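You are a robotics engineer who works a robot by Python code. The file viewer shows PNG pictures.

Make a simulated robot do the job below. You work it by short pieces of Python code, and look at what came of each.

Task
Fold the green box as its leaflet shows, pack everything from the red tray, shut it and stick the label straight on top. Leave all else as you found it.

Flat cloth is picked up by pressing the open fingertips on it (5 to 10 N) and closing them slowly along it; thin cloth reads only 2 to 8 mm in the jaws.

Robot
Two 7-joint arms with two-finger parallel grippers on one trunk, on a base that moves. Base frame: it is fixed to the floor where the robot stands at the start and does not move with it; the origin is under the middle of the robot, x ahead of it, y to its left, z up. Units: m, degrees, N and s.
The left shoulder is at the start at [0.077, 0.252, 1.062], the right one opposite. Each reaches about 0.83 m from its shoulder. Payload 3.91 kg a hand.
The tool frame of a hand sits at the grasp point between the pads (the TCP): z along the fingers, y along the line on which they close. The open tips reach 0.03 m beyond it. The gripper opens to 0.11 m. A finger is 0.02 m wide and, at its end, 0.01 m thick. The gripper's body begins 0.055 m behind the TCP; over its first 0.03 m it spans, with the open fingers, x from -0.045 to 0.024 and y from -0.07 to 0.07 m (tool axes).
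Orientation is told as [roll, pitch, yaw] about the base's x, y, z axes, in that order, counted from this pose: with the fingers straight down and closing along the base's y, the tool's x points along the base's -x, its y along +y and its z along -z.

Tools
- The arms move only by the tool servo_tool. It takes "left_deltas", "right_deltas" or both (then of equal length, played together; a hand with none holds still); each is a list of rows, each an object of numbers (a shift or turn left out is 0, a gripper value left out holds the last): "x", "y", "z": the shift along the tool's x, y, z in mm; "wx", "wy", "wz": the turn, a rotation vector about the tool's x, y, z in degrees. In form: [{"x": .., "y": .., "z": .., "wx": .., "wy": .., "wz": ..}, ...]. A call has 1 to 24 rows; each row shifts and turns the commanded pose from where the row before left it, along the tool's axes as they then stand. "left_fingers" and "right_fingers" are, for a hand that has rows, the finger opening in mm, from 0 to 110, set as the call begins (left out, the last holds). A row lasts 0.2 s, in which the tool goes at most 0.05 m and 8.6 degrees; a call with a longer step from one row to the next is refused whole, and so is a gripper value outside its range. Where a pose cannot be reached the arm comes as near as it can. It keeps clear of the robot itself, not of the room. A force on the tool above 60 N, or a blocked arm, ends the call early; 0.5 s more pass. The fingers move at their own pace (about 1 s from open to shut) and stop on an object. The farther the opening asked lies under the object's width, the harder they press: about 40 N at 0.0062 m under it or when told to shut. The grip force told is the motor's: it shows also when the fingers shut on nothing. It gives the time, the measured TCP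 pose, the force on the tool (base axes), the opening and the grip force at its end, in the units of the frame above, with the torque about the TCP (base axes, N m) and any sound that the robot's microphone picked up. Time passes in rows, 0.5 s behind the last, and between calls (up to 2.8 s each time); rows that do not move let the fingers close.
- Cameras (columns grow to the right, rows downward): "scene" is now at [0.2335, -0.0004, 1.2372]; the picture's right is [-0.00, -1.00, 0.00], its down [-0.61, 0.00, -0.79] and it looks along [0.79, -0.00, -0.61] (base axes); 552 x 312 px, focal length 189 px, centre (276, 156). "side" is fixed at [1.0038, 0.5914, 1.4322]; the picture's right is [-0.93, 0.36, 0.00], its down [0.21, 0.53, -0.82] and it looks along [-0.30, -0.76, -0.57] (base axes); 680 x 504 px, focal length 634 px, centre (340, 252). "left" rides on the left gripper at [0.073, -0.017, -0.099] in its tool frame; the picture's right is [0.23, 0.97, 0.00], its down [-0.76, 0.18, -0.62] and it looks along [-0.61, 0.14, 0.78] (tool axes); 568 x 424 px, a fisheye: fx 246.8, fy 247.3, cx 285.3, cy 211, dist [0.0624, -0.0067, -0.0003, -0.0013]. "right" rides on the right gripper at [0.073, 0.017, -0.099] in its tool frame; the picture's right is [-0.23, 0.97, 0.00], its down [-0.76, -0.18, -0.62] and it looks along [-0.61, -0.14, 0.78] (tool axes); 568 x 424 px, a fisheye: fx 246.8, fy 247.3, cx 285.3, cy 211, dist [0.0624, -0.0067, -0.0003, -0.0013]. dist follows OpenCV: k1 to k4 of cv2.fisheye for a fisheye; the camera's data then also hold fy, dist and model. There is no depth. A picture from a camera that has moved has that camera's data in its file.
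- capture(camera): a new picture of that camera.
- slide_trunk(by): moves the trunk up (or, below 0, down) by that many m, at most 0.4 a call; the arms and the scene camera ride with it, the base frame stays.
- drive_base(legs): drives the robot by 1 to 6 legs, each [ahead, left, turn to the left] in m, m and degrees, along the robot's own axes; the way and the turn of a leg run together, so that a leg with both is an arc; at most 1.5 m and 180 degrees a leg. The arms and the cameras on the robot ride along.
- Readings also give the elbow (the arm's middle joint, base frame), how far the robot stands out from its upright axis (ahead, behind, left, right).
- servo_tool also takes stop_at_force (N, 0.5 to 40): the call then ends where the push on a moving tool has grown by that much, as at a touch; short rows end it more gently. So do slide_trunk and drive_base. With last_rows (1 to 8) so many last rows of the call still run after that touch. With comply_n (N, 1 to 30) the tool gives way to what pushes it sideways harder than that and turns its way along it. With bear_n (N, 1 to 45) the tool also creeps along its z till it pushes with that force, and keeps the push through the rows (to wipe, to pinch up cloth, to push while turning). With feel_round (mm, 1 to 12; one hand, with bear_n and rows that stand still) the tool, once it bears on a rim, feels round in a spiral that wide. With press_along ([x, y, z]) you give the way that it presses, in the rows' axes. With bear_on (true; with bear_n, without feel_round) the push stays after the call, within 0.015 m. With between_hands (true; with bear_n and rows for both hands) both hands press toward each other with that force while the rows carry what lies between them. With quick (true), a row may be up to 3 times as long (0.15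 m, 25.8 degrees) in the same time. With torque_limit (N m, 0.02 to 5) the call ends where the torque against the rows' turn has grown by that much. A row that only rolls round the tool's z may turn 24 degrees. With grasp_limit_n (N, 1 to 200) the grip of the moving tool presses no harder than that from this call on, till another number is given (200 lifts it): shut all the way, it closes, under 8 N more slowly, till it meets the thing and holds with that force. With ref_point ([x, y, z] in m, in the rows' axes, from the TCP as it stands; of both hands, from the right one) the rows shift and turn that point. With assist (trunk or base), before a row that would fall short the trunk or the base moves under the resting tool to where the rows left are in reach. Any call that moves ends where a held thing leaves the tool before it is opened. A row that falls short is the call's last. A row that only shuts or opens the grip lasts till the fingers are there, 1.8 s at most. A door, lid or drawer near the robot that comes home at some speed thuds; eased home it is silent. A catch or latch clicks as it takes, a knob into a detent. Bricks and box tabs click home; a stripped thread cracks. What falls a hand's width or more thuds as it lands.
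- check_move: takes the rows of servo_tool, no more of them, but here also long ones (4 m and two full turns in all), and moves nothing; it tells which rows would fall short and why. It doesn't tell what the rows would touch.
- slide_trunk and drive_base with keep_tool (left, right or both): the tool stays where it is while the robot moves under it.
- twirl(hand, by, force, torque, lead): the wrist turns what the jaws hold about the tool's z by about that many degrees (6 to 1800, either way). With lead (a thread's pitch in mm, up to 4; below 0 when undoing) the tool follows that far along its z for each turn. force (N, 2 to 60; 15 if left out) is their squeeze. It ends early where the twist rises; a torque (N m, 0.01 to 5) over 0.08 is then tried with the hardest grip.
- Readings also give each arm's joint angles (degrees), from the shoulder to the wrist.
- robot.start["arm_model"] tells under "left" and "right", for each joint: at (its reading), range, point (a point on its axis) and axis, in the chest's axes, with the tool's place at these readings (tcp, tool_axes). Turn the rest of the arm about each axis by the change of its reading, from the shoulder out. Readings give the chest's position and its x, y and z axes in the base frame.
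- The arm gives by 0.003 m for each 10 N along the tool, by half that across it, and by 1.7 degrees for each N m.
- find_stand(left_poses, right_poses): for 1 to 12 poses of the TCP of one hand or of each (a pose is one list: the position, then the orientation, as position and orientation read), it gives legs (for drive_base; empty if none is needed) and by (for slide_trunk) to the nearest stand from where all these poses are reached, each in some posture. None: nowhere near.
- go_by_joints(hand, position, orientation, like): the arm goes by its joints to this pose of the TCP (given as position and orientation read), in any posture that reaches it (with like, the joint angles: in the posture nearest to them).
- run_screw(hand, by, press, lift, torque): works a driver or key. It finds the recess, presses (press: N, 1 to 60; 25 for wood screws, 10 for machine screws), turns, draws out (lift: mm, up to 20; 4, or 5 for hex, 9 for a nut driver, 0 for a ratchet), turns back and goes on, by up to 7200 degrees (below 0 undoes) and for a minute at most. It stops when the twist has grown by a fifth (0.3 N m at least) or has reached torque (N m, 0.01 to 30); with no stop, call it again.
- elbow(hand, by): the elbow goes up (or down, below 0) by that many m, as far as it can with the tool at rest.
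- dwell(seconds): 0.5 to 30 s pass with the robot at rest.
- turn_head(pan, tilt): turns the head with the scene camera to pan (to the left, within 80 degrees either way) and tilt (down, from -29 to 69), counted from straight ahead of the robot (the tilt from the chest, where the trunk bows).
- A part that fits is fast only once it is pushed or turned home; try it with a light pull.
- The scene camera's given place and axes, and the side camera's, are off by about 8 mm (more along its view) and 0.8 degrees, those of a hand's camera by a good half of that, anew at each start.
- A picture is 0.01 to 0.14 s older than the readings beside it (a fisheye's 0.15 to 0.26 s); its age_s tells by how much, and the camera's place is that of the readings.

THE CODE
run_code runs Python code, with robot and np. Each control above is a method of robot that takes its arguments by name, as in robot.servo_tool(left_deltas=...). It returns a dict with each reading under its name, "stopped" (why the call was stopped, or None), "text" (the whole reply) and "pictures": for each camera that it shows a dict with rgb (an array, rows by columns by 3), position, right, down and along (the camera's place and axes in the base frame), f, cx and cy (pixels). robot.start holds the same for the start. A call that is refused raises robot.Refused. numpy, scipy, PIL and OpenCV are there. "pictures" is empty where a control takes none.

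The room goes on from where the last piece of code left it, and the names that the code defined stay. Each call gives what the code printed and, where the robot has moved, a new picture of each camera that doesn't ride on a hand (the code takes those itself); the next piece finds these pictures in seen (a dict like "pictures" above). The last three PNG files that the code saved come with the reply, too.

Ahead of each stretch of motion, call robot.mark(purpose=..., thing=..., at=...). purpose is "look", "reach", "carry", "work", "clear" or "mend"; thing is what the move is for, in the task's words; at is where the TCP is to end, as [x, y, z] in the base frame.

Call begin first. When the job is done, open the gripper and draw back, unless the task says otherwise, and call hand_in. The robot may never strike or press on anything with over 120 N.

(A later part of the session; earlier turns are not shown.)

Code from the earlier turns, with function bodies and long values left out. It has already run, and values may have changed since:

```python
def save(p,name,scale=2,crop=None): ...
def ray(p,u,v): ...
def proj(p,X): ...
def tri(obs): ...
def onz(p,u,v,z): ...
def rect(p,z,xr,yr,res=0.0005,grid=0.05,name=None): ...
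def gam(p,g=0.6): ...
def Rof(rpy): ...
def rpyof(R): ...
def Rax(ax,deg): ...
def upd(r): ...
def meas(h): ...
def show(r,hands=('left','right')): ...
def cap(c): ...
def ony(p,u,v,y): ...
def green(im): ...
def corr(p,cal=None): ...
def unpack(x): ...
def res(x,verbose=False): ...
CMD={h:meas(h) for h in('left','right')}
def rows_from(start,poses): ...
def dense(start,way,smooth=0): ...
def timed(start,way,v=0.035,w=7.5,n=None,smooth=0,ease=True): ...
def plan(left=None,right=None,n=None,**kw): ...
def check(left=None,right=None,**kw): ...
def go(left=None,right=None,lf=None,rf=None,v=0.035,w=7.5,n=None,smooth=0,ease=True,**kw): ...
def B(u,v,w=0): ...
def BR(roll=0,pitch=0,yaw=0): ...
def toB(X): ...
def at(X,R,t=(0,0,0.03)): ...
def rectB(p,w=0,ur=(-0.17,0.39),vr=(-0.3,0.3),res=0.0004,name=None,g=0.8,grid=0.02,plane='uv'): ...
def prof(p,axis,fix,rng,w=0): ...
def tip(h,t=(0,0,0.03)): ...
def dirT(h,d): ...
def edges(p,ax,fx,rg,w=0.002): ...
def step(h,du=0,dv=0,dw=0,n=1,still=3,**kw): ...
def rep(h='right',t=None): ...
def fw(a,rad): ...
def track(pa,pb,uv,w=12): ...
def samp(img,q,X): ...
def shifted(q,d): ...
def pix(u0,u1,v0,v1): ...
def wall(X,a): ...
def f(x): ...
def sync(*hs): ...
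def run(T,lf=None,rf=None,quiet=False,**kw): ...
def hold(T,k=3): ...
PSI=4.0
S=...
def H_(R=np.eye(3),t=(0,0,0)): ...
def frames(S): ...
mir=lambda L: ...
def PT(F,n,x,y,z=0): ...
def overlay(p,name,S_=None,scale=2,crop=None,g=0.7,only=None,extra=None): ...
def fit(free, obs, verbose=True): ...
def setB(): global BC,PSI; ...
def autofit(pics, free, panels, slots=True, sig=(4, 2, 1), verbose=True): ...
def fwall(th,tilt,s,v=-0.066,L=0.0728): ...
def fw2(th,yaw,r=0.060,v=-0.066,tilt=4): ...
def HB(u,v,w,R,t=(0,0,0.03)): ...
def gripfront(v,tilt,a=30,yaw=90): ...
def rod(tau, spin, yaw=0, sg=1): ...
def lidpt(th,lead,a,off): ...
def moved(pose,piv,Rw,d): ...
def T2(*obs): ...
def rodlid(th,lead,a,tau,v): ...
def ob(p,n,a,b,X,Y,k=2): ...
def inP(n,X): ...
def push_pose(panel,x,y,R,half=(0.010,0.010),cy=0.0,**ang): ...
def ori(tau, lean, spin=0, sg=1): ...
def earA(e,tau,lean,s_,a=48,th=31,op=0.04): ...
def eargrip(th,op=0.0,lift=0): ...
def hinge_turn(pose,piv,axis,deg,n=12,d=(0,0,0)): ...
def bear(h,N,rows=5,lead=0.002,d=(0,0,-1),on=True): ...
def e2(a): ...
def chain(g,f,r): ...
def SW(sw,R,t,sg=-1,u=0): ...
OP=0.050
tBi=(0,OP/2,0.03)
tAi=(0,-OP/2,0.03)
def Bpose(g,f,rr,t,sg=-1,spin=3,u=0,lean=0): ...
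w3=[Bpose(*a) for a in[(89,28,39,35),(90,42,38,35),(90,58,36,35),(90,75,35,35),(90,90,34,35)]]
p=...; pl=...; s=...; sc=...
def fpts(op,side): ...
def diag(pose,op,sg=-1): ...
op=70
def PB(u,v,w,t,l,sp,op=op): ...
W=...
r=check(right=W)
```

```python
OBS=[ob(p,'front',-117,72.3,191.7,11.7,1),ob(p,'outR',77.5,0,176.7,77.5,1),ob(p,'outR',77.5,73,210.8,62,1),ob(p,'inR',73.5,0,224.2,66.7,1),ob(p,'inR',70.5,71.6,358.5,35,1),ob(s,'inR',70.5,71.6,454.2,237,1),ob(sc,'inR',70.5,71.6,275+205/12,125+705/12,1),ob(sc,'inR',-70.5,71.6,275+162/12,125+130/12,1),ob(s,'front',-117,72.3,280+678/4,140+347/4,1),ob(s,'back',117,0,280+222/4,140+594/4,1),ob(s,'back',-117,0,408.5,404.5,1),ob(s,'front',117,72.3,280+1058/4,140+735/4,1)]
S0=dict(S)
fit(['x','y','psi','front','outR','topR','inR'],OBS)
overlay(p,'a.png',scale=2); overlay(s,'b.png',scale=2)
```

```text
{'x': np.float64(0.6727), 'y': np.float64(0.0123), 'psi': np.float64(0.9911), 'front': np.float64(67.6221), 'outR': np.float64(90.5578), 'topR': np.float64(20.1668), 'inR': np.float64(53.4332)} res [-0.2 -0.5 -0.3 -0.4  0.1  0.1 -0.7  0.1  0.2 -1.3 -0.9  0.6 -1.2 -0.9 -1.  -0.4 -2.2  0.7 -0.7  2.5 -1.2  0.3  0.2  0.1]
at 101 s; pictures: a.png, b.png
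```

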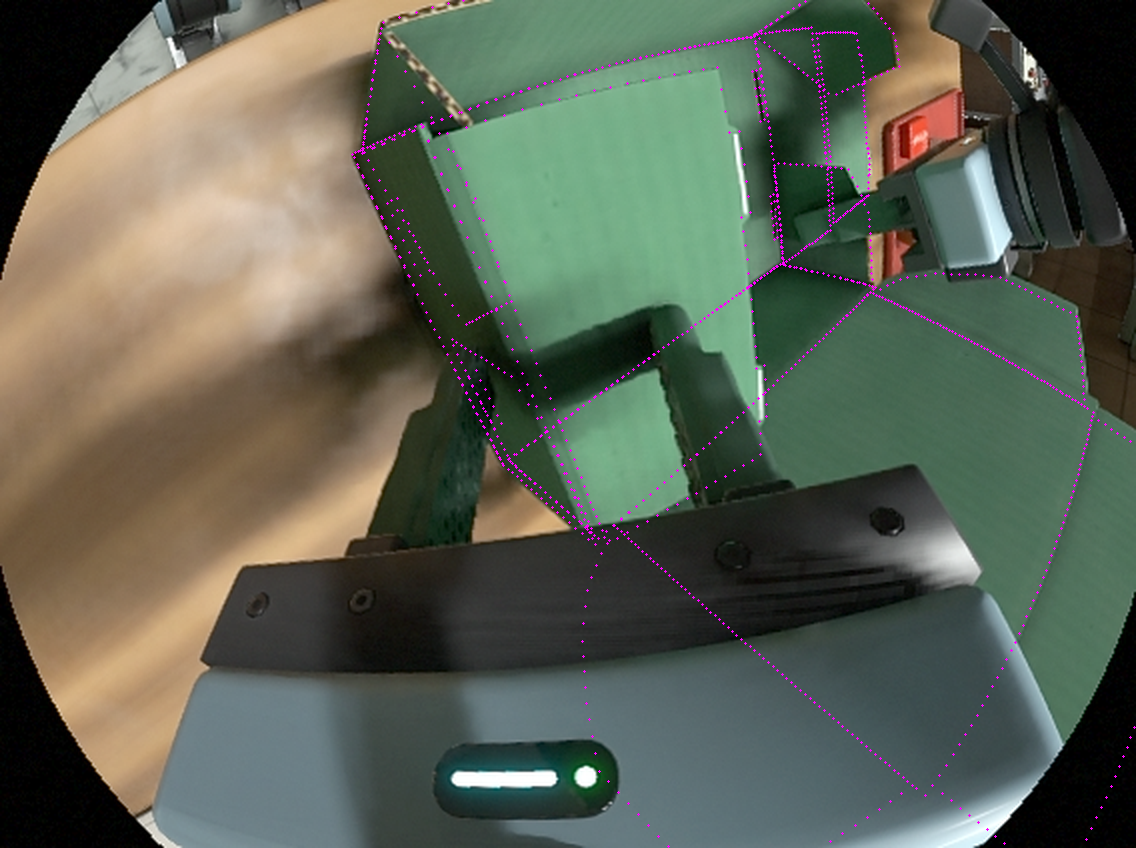

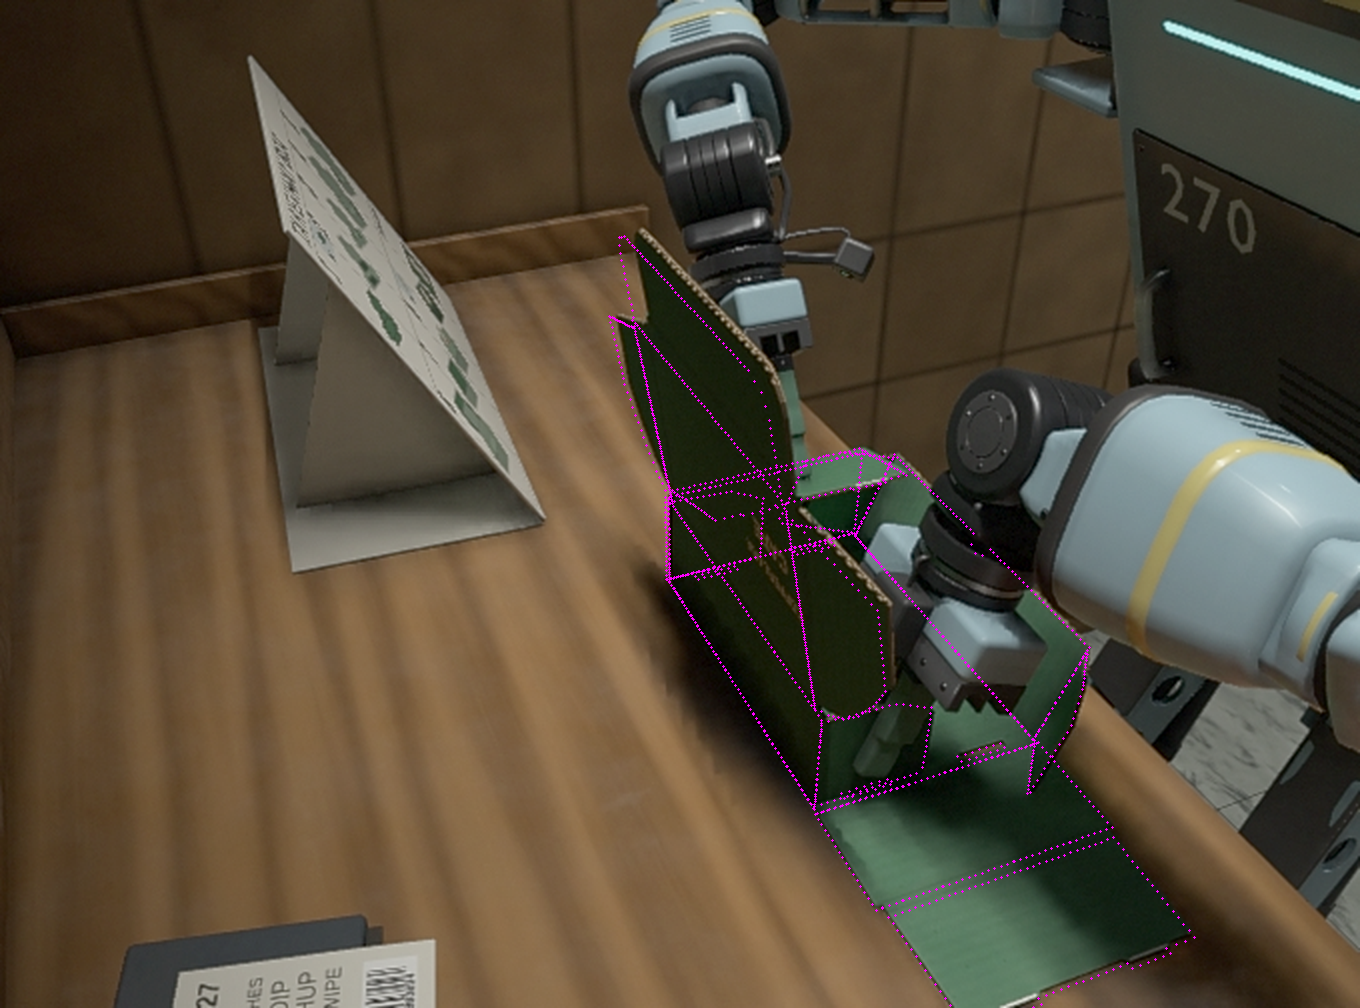

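```python
S['x']=0.672; S['psi']=0.85; setB()
op=80
def PB(u,v,w,t,l,sp): return HB(u,v,w,ori(t,l,sp,-1),(0,op/2000,0.03))
W0=[HB(-2,-92,99,ori(36,0,4,-1),(0,0.025,0.03))]
diag(W0[0],50); diag(W0[0],op)
W=[PB(-14,-88,102,38,-2,20),PB(-32,-92,100,40,-6,40),PB(-45,-92,99,41,-11,56),PB(-49,-89,98,42,-13,63),PB(-49,-80,98,42,-14,66),PB(-37,-79,98,42,-14,66),PB(-21,-79,97,42,-14,66)]
W2=[PB(-21,-78,86,40,-13,64),PB(-20,-77,74,35,-9,61),PB(-20,-75,62,28,-5,57),PB(-21,-74,50,20,-2,52),PB(-24,-76,40,13,0,42),PB(-26,-76,32,7,0,28)]
for q in W+W2: diag(q,op)
r=check(right=W0+W+W2)
```

```text
phi 54 r 43 B [-11. -83. 105.] | front 0  | out 82 [ -15. -132.   70.] | Atip [  -5. -132.   70.] minw 63
phi 54 r 58 B [-10. -71. 114.] | front 0  | out 70 [ -17. -144.   61.] | Atip [  -7. -144.   61.] minw 55
phi 54 r 41 B [-23. -85. 104.] | front 0  | out 68 [ -49. -145.   57.] | Atip [ -40. -147.   55.] minw 47
phi 53 r 39 B [-40. -87. 103.] | front 0  | out 70 [ -75. -141.   54.] | Atip [ -79. -139.   55.] minw 47
phi 54 r 40 B [-52. -86. 103.] | front 0  | out 0  | Atip [-105. -126.   58.] minw 48
phi 59 r 26 B [-43. -96.  93.] | front 59 [-113. -116.   58.] | out 0  | Atip [-113. -116.   58.] minw 49
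phi 66 r 33 B [-44. -87.  93.] | front 61 [-111. -116.   60.] | out 0  | Atip [-115. -104.   59.] minw 49
phi 67 r 34 B [-32. -86.  93.] | front 71 [ -99. -117.   61.] | out 0  | Atip [-103. -103.   59.] minw 49
phi 68 r 34 B [-16. -86.  92.] | front 86 [ -81. -110.   53.] | out 0  | Atip [ -87. -103.   58.] minw 48
phi 86 r 31 B [-15. -85.  81.] | front 86 [ -80. -112.   43.] | out 0  | Atip [ -86. -105.   48.] minw 38
phi 105 r 32 B [-14. -84.  70.] | front 86 [ -80. -116.   37.] | out 0  | Atip [ -86. -109.   41.] minw 33
phi 121 r 37 B [-14. -82.  59.] | front 82 [ -82. -117.   34.] | out 0  | Atip [ -85. -113.   36.] minw 29
phi 132 r 43 B [-15. -81.  48.] | front 75 [ -87. -117.   35.] | out 78 [ -77. -128.   28.] | Atip [ -83. -120.   31.] minw 26
phi 141 r 48 B [-17. -83.  38.] | front 0  | out 69 [ -74. -147.   67.] | Atip [ -78. -134.   27.] minw 23
phi 144 r 55 B [-17. -81.  31.] | front 0  | out 70 [ -72. -147.   69.] | Atip [ -64. -146.   23.] minw 22
every row is in reach
at 101 s; pictures: scene, side
```

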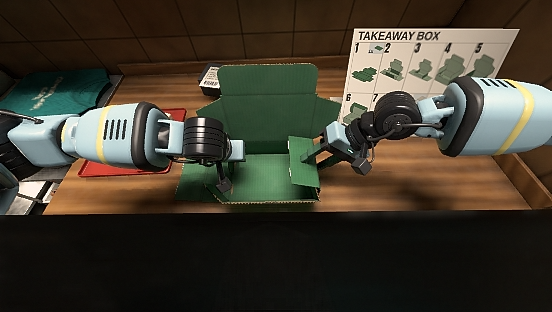

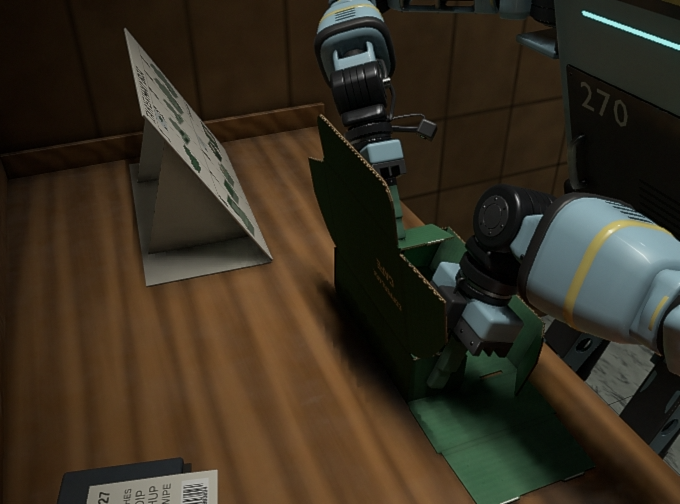

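```python
W=[PB(-14,-87,102,38,-2,20),PB(-32,-91,101,40,-6,40),PB(-45,-92,100,41,-11,56),PB(-49,-89,100,42,-13,63),PB(-47,-81,101,42,-14,66)]
for q in W: diag(q,op)
robot.mark(purpose='mend',thing='green box: front wall upright under the right inner wall',at=[float(a) for a in W[-1][0]])
r=go(right=W0,v=0.008)
r=go(right=W,rf=op,v=0.015,w=8,smooth=6)
diag(meas('right'),op)
s=cap('side'); sc=cap('scene'); p=cap('right')
S.update(topR=22,inR=40,outR=90)
overlay(s,'a.png',scale=4,crop=(280,140,560,360),only=['front','eFR','outR','topR','inR']); overlay(sc,'b.png',scale=4,crop=(160,40,460,230)); overlay(p,'c.png',scale=2)
```

```text
phi 55 r 41 B [-23. -84. 104.] | front 0  | out 69 [ -49. -144.   57.] | Atip [ -40. -146.   55.] minw 47
phi 53 r 40 B [-40. -86. 104.] | front 0  | out 71 [ -75. -140.   55.] | Atip [ -79. -138.   56.] minw 48
phi 53 r 41 B [-52. -86. 104.] | front 0  | out 0  | Atip [-105. -126.   59.] minw 49
phi 55 r 27 B [-43. -96.  95.] | front 60 [-113. -116.   60.] | out 0  | Atip [-113. -116.   60.] minw 51
phi 61 r 34 B [-42. -88.  96.] | front 64 [-109. -117.   63.] | out 0  | Atip [-113. -105.   62.] minw 52
  err right [-0.7  0.9  1.5] [0.4 0.  0.1]
t 101.5 stopped: None
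  right [0.6695, -0.1166, 0.9611] [36.3, 2.4, -2.3] F [-1.5, -1.3, 1.2] T [0.03, -0.02, 0.04] open 0.0499 0.1 q [106.3, 52.8, -105.2, 121.6, -82.3, 43.3, -116.1] elb [0.5487, -0.4987, 1.1898]
  >> right joints allow a turn about the tool's z of: [310.0, -50.0]
  err right [-1.1 -1.5  2. ] [ 0.2  0.  -0.6]
t 103.7 stopped: None
  right [0.5874, -0.1036, 0.9562] [34.0, 29.8, -51.1] F [-0.7, -3.1, 1.2] T [0.06, -0.06, -0.14] open 0.0803 0.8 q [94.7, 60.4, -103.9, 142.5, -126.1, 37.1, -28.1] elb [0.5022, -0.5279, 1.1562]
  >> right joints allow a turn about the tool's z of: [260.0, -190.0]
phi 57 r 33 B [-42. -90.  98.] | front 63 [-109. -116.   63.] | out 0  | Atip [-114. -106.   64.] minw 54
at 104 s; pictures: scene, side, a.png, b.png, c.png
```

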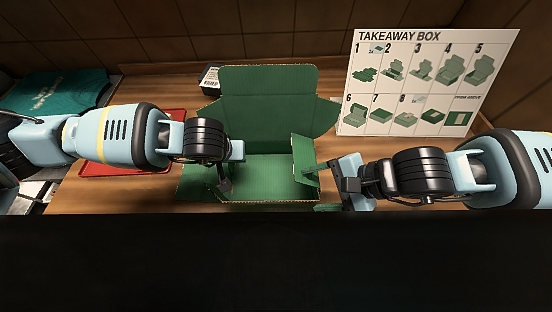

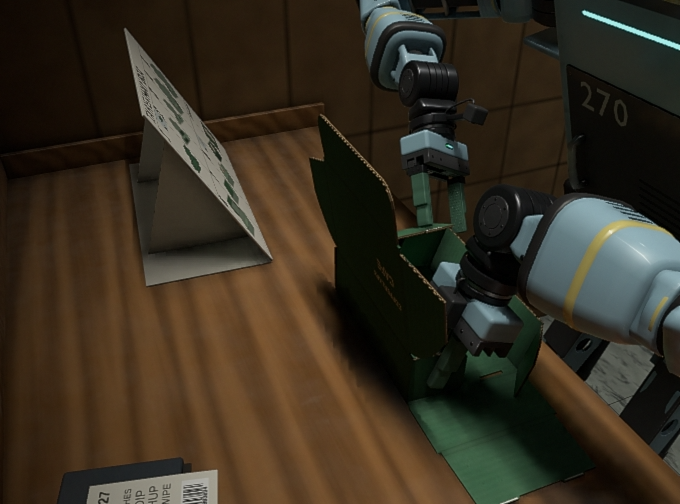

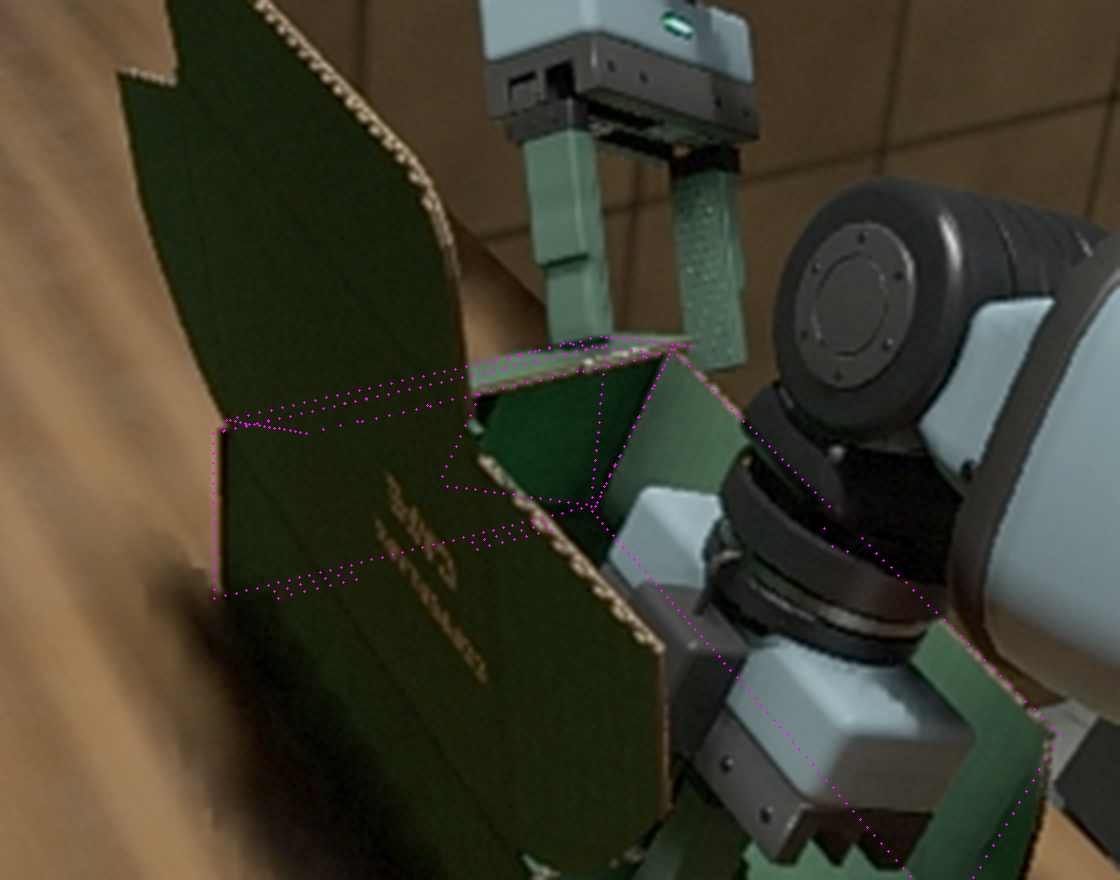

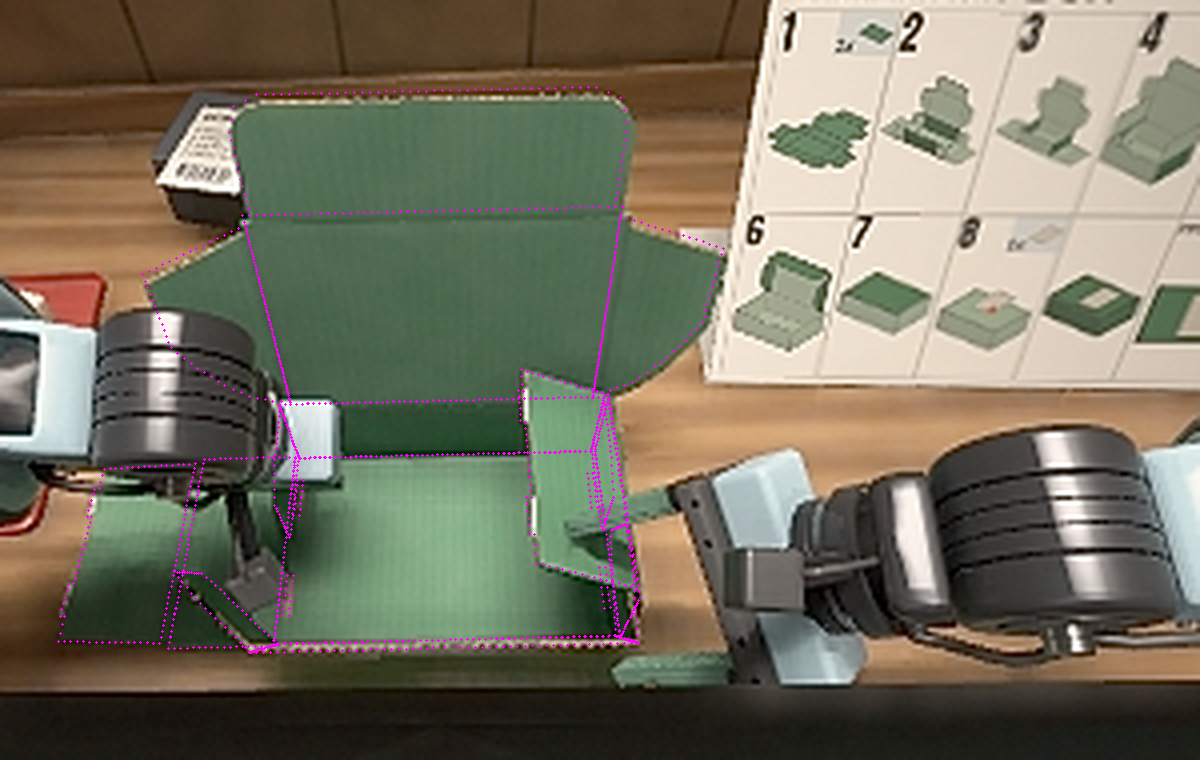

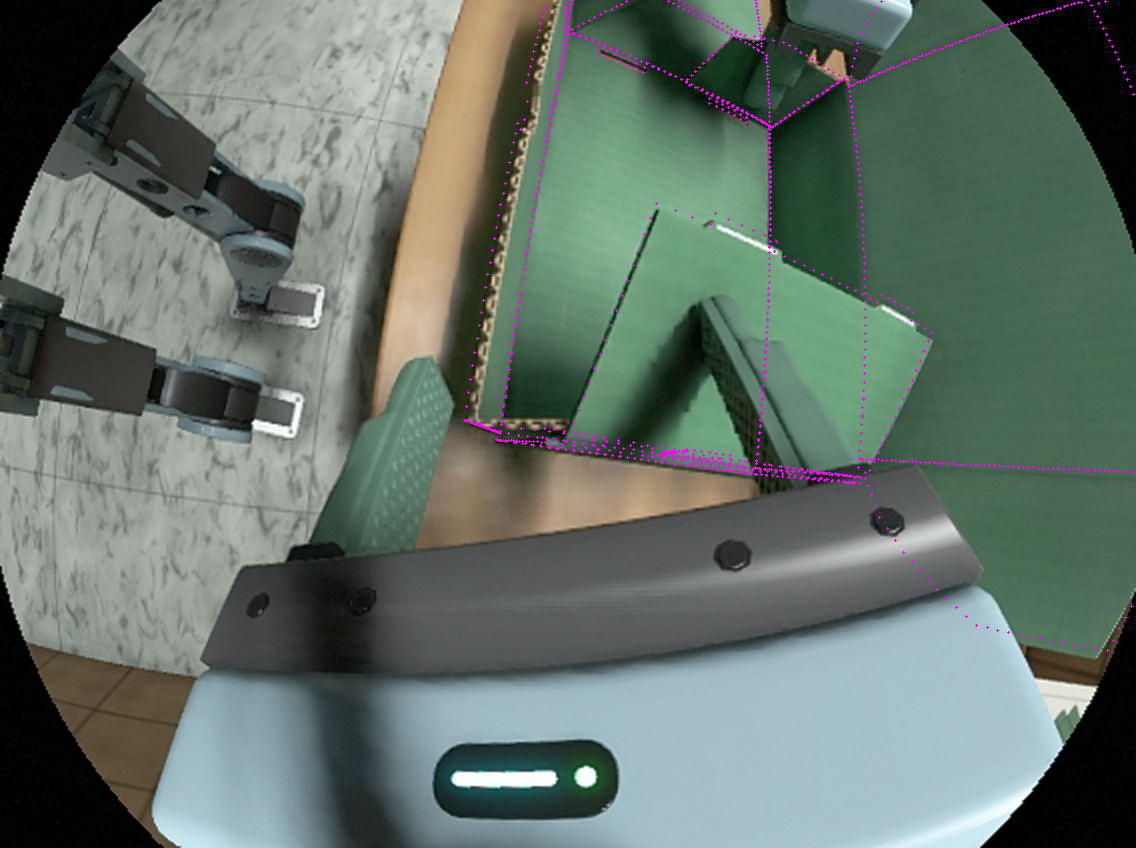

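```python
W=[PB(-36,-80,100,42,-14,66),PB(-22,-79,98,42,-14,66),PB(-21,-78,86,40,-13,64),PB(-20.5,-76,74,35,-9,61),PB(-20,-73,62,28,-5,58)]
for q in W: diag(q,op)
robot.mark(purpose='work',thing='green box: front wall upright, right inner wall down',at=[float(a) for a in W[-1][0]])
r=go(right=W,v=0.010,w=4,smooth=2,stop_at_force=14)
diag(meas('right'),op)
s=cap('side'); sc=cap('scene'); p=cap('right')
S.update(topR=55,inR=65,outR=90,front=86)
overlay(s,'a.png',scale=4,crop=(280,140,560,360),only=['front','eFR','outR','topR','inR']); overlay(sc,'b.png',scale=4,crop=(160,40,460,230)); overlay(p,'c.png',scale=2)
```

```text
phi 63 r 34 B [-31. -87.  95.] | front 72 [ -98. -116.   62.] | out 0  | Atip [-102. -104.   61.] minw 51
phi 67 r 34 B [-17. -86.  93.] | front 85 [ -82. -110.   54.] | out 0  | Atip [ -88. -103.   59.] minw 49
phi 86 r 31 B [-15. -85.  81.] | front 86 [ -80. -112.   43.] | out 0  | Atip [ -86. -105.   48.] minw 38
phi 105 r 33 B [-15. -83.  70.] | front 85 [ -81. -115.   37.] | out 0  | Atip [ -86. -108.   41.] minw 33
phi 119 r 38 B [-14. -80.  58.] | front 81 [ -83. -117.   39.] | out 0  | Atip [ -86. -110.   36.] minw 30
  err right [-1.7  1.7  2.1] [ 0.6 -0.4 -0.2]
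t 106.3 stopped: None
  right [0.6166, -0.0926, 0.9286] [20.8, 20.7, -52.2] F [-2.3, 1.3, 5.7] T [0.12, -0.12, 0.03] open 0.0802 1.2 q [102.5, 48.0, -107.1, 132.9, -112.4, 48.5, -34.3] elb [0.561, -0.4788, 1.1751]
  >> right joints allow a turn about the tool's z of: [220.0, -170.0]
phi 115 r 39 B [-16. -79.  61.] | front 83 [ -82. -117.   37.] | out 0  | Atip [ -87. -108.   38.] minw 31
at 106 s; pictures: scene, side, a.png, b.png, c.png
```

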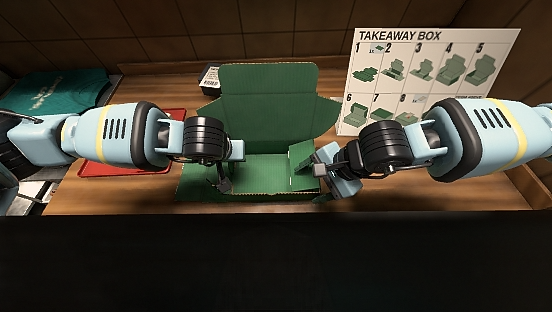

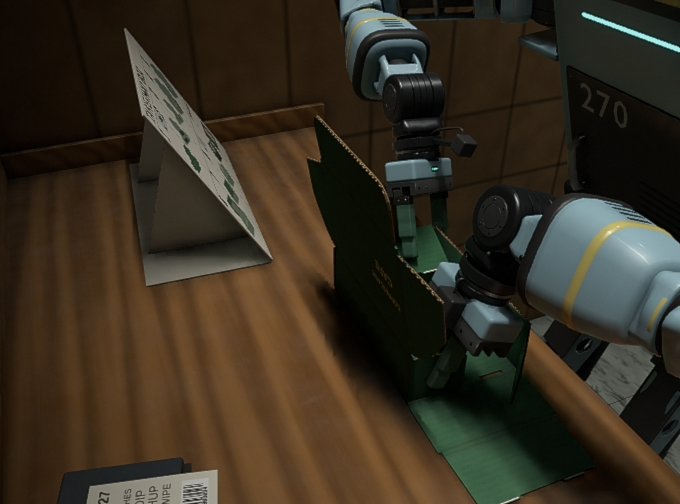

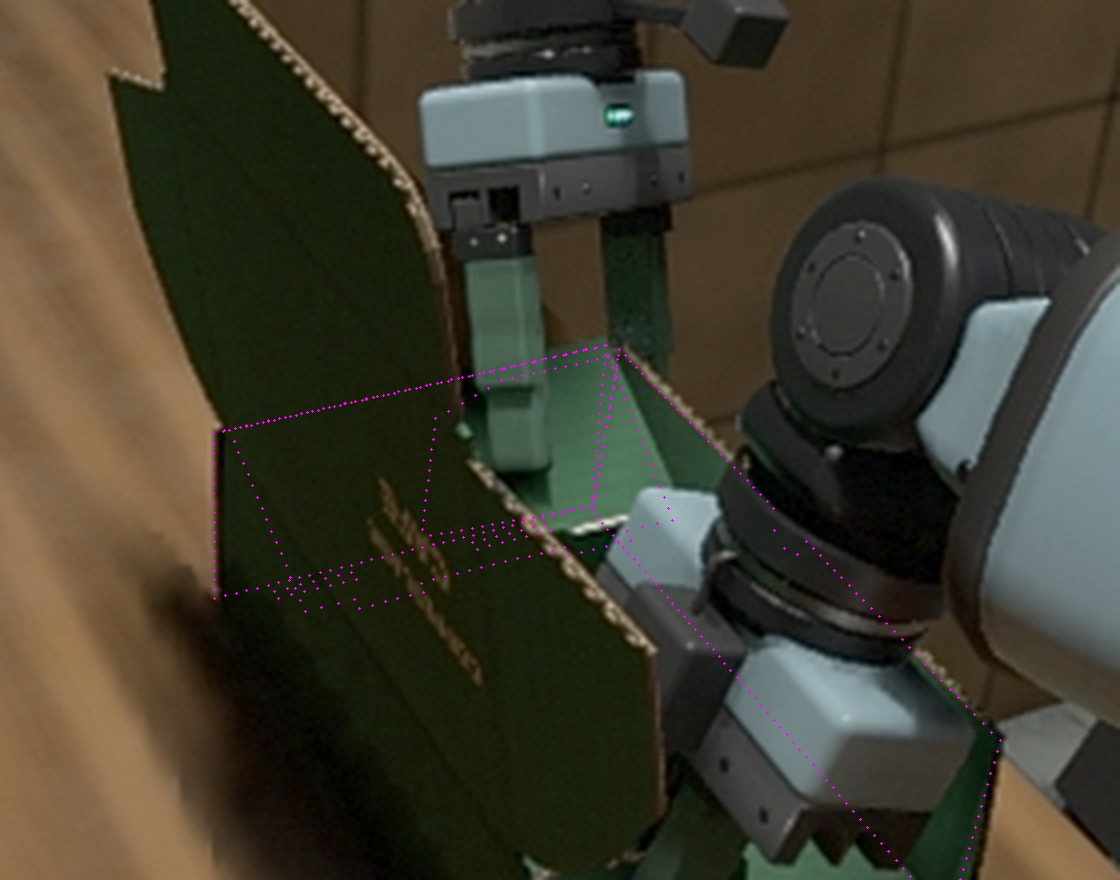

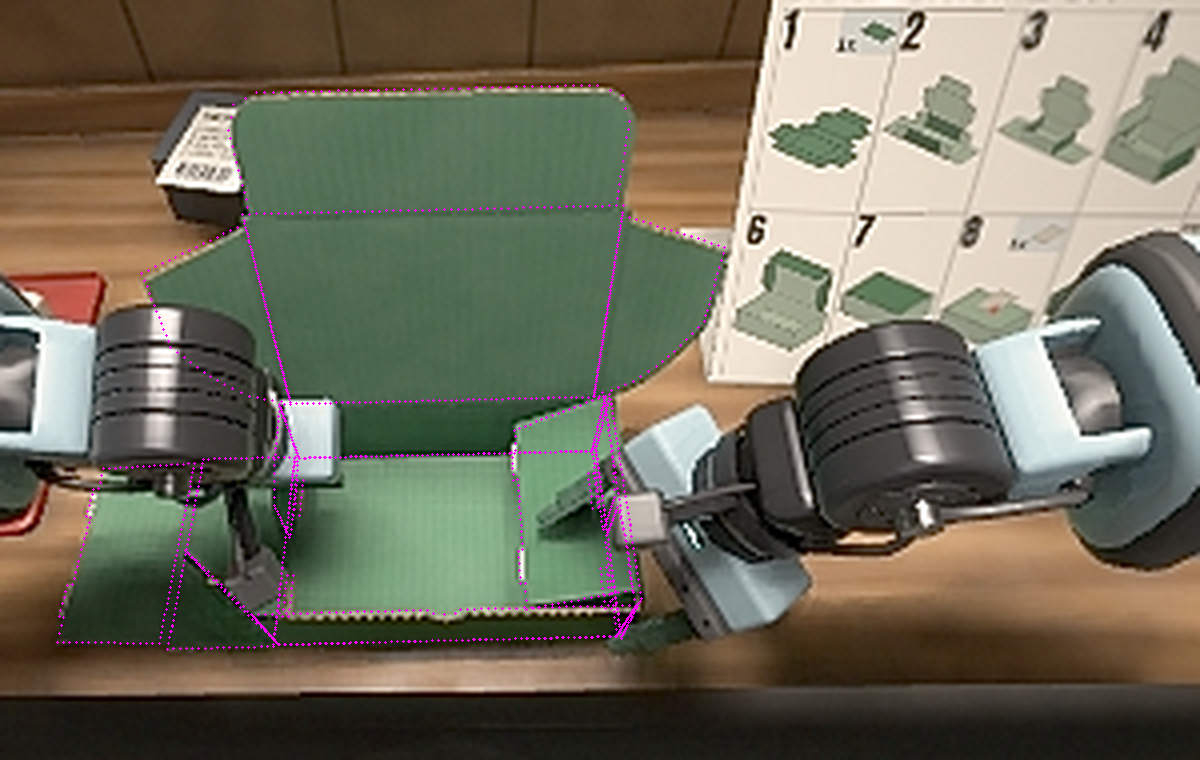

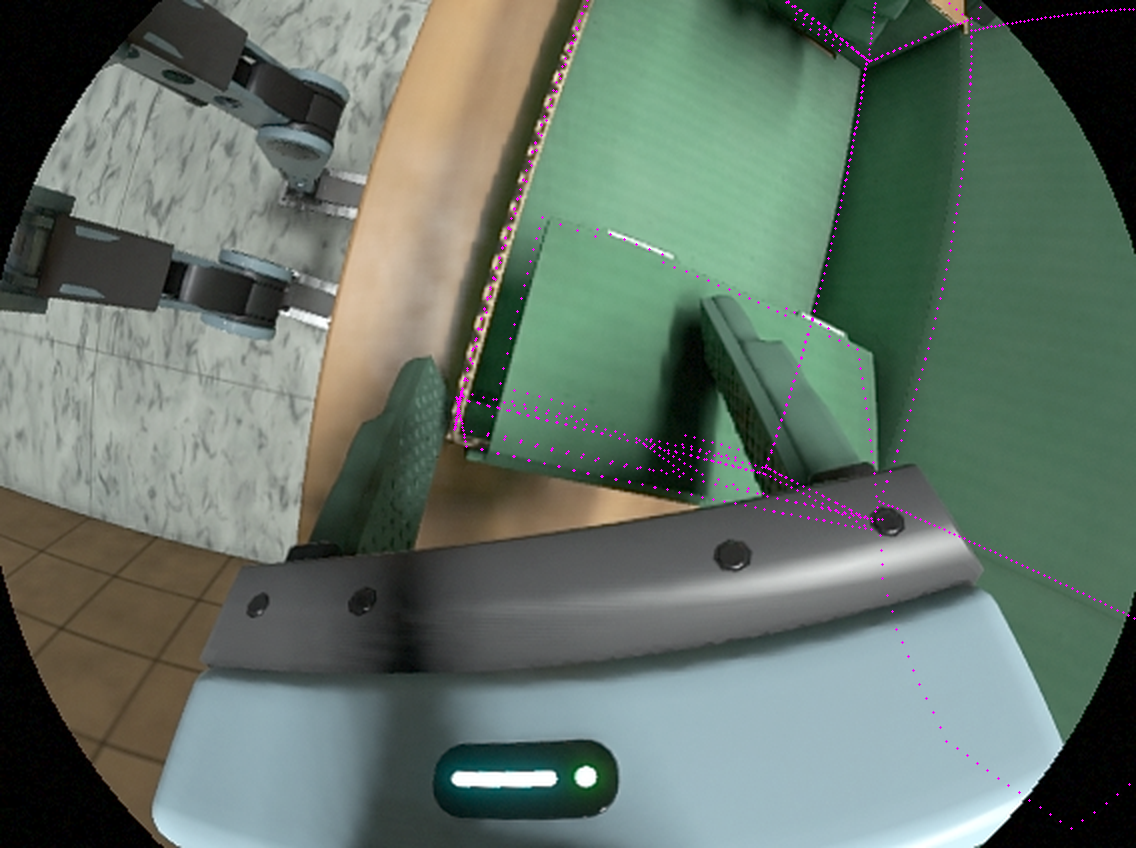

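```python
OBS=[ob(p,'front',-117,72.3,455,437),ob(p,'outR',77.5,73,467,456),ob(p,'inR',73.5,0,490,457),ob(p,'inR',70.5,71.6,548,221),ob(p,'inR',-70.5,71.6,872,353),ob(p,'back',-117,0,865,63),
 ob(s,'back',117,0,280+222/4,140+594/4,1),ob(s,'back',-117,0,408.5,404.5,1),ob(s,'front',117,72.3,280+1001/4,140+738/4,1),ob(s,'front',-117,72.3,280+624/4,140+347/4,1),ob(sc,'inR',70.5,71.6,160+527/4,40+606/4,1),ob(sc,'inR',-70.5,71.6,160+516/4,40+428/4,1)]
fit(['x','y','psi','front','outR','topR','inR'],OBS)
overlay(p,'a.png',scale=2)
```

```text
{'x': np.float64(0.672), 'y': np.float64(0.0113), 'psi': np.float64(1.3447), 'front': np.float64(85.4229), 'outR': np.float64(89.4325), 'topR': np.float64(24.668), 'inR': np.float64(90.6286)} res [-0.4 -0.3  0.6  0.1 -0.9 -0.4 -0.5 -0.5 -0.2  0.5  0.  -0.  -0.9  2.2 -0.4 -0.3  0.2 -0.5 -1.9  0.1  1.  -0.5  0.  -1.1]
at 106 s; pictures: a.png
```

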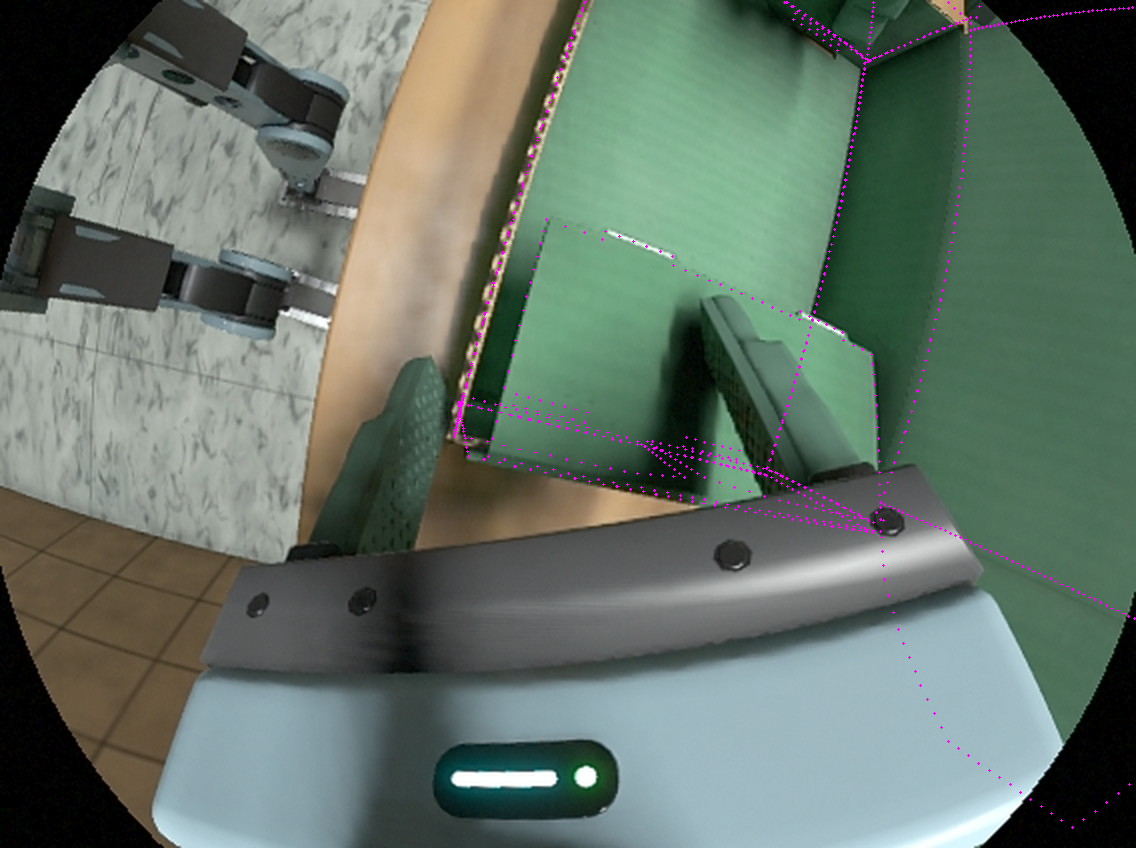

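```python
setB()
diag(meas('right'),op); diag(CMD['right'],op)
W=[PB(-20.5,-72,51,21,-3,55),PB(-20,-71,40,14,-1,48),PB(-19,-71,30,8,0,38),PB(-17,-73,22,3,0,24),PB(-14,-76,16,0,0,10),PB(-13,-77.4,13,0,0,0)]
T=plan(right=W,v=0.012,w=7,smooth=4)
for q in T['right']: diag(q,op)
r=check(right=W)
```

```text
phi 114 r 40 B [-17. -78.  61.] | front 82 [ -83. -116.   39.] | out 0  | Atip [ -88. -106.   38.] minw 31
phi 119 r 40 B [-15. -79.  58.] | front 84 [ -81. -117.   35.] | out 0  | Atip [ -87. -109.   36.] minw 30
phi 124 r 41 B [-15. -79.  54.] | front 81 [ -84. -117.   37.] | out 0  | Atip [ -86. -111.   34.] minw 28
phi 132 r 46 B [-14. -79.  46.] | front 78 [ -84. -117.   30.] | out 0  | Atip [ -84. -117.   30.] minw 25
phi 137 r 51 B [-13. -78.  39.] | front 76 [ -86. -117.   35.] | out 79 [ -76. -126.   25.] | Atip [ -79. -123.   26.] minw 23
phi 140 r 56 B [-12. -77.  33.] | front 0  | out 80 [ -77. -126.   24.] | Atip [ -73. -129.   23.] minw 21
phi 143 r 60 B [-11. -77.  28.] | front 0  | out 79 [ -74. -136.   71.] | Atip [ -66. -135.   21.] minw 19
phi 144 r 62 B [ -9. -77.  25.] | front 0  | out 75 [ -66. -140.   70.] | Atip [ -58. -141.   19.] minw 18
phi 146 r 65 B [ -8. -77.  22.] | front 0  | out 71 [ -58. -145.   68.] | Atip [ -49. -146.   18.] minw 17
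phi 148 r 67 B [ -6. -77.  19.] | front 0  | out 68 [ -48. -149.   67.] | Atip [ -39. -151.   17.] minw 17
phi 149 r 69 B [ -4. -78.  16.] | front 0  | out 65 [ -38. -153.   66.] | Atip [ -28. -155.   16.] minw 16
phi 150 r 71 B [ -3. -77.  14.] | front 0  | out 62 [ -28. -156.   64.] | Atip [ -18. -157.   14.] minw 14
phi 149 r 70 B [ -3. -77.  16.] | front 0  | out 60 [  -3. -157.   63.] | Atip [ -13. -157.   13.] minw 13
every row is in reach
at 106 s; pictures: scene, side
```

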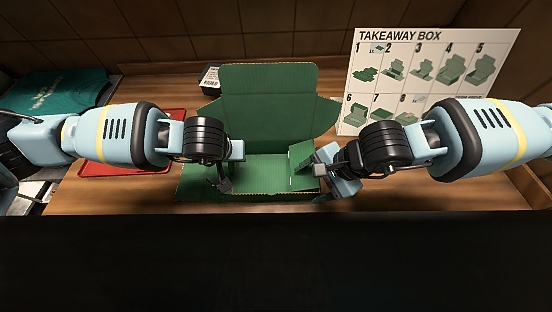

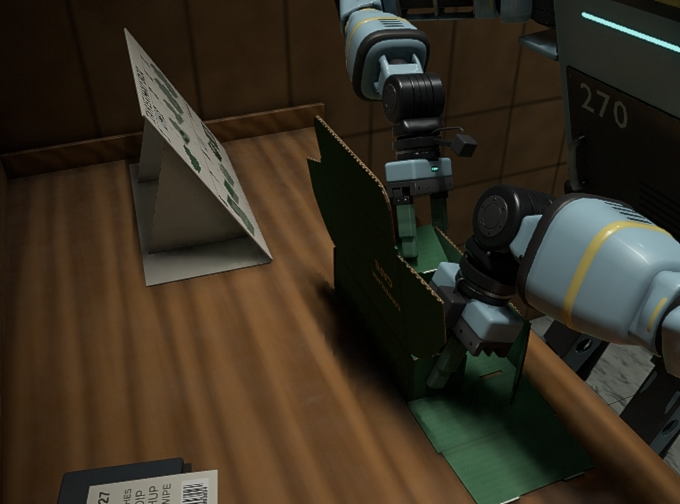

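```python
W=[PB(-19,-71,50,20,-2,55),PB(-18,-69.5,38,12,0,52),PB(-17.5,-68.5,27,5,0,50),PB(-17.5,-68.5,18,0,0,48),PB(-16,-71.5,14,0,0,32),PB(-14,-75.5,13,0,0,14),PB(-13,-77.4,13,0,0,0)]
T=plan(right=W,v=0.012,w=7.5,smooth=4)
for q in T['right']: diag(q,op)
r=check(right=W)
```

```text
phi 124 r 42 B [-14. -79.  54.] | front 81 [ -83. -117.   37.] | out 0  | Atip [ -86. -111.   34.] minw 28
phi 132 r 47 B [-13. -78.  45.] | front 81 [ -84. -117.   38.] | out 88 [ -77. -123.   29.] | Atip [ -83. -115.   31.] minw 27
phi 138 r 54 B [-12. -77.  36.] | front 82 [ -84. -117.   45.] | out 81 [ -75. -125.   26.] | Atip [ -81. -118.   27.] minw 25
phi 143 r 62 B [-11. -76.  26.] | front 84 [ -85. -116.   70.] | out 85 [ -76. -128.   72.] | Atip [ -79. -120.   22.] minw 21
phi 147 r 69 B [-10. -76.  17.] | front 87 [ -82. -117.   70.] | out 88 [ -75. -124.   72.] | Atip [ -75. -124.   17.] minw 17
phi 148 r 70 B [ -9. -76.  16.] | front 0  | out 87 [ -74. -126.   73.] | Atip [ -67. -132.   16.] minw 16
phi 149 r 71 B [ -7. -77.  14.] | front 0  | out 80 [ -67. -134.   72.] | Atip [ -58. -139.   14.] minw 14
phi 150 r 71 B [ -6. -77.  14.] | front 0  | out 74 [ -58. -141.   69.] | Atip [ -48. -145.   14.] minw 14
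phi 150 r 72 B [ -5. -77.  13.] | front 0  | out 69 [ -48. -148.   68.] | Atip [ -39. -151.   13.] minw 13
phi 149 r 70 B [ -4. -78.  15.] | front 0  | out 65 [ -38. -153.   65.] | Atip [ -28. -154.   13.] minw 13
phi 149 r 70 B [ -3. -77.  15.] | front 0  | out 61 [ -28. -156.   63.] | Atip [ -18. -157.   13.] minw 13
phi 149 r 70 B [ -3. -77.  16.] | front 0  | out 60 [  -3. -157.   63.] | Atip [ -13. -157.   13.] minw 13
every row is in reach
at 106 s; pictures: scene, side
```

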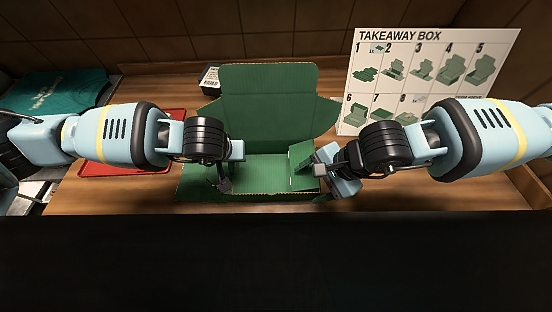

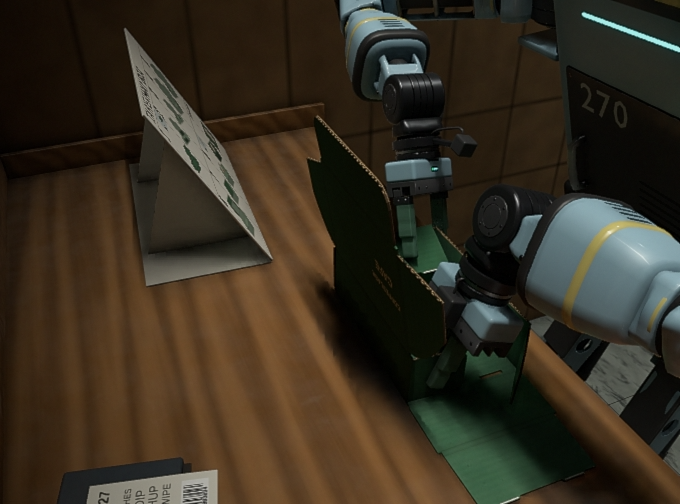

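```python
W=[PB(-19,-71,50,20,-2,55),PB(-18.3,-70,38,12,0,52),PB(-18.2,-69.2,27,5,0,50),PB(-18.2,-69.2,18,0,0,48),PB(-16.5,-72,14,0,0,32),PB(-14,-75.5,13,0,0,14),PB(-13,-77.4,13,0,0,0)]
robot.mark(purpose='work',thing='green box: right inner wall down',at=[float(a) for a in W[-1][0]])
r=go(right=W,v=0.012,w=7.5,smooth=4,stop_at_force=15)
diag(meas('right'),op)
s=cap('side'); sc=cap('scene'); p=cap('right')
S.update(topR=45,inR=103,outR=90,front=83)
overlay(s,'a.png',scale=4,crop=(280,140,560,360),only=['front','eFR','outR','topR','inR']); overlay(sc,'b.png',scale=4,crop=(160,40,460,230)); overlay(p,'c.png',scale=2)
```

```text
err right [-0.3 -0.2  0.7] [0.2 0.2 0.1]
t 109.7 stopped: None
  right [0.6615, -0.1066, 0.8947] [0.2, 0.2, 1.4] F [-0.9, 2.9, -0.2] T [0.04, 0.03, 0.04] open 0.0802 1.5 q [110.6, 28.8, -115.1, 115.8, -98.9, 67.5, -92.9] elb [0.6277, -0.387, 1.2047]
  >> right joints allow a turn about the tool's z of: [270.0, -80.0]
phi 150 r 71 B [ -3. -78.  14.] | front 0  | out 60 [ -23. -158.   64.] | Atip [ -13. -158.   14.] minw 13
at 110 s; pictures: scene, side, a.png, b.png, c.png
```

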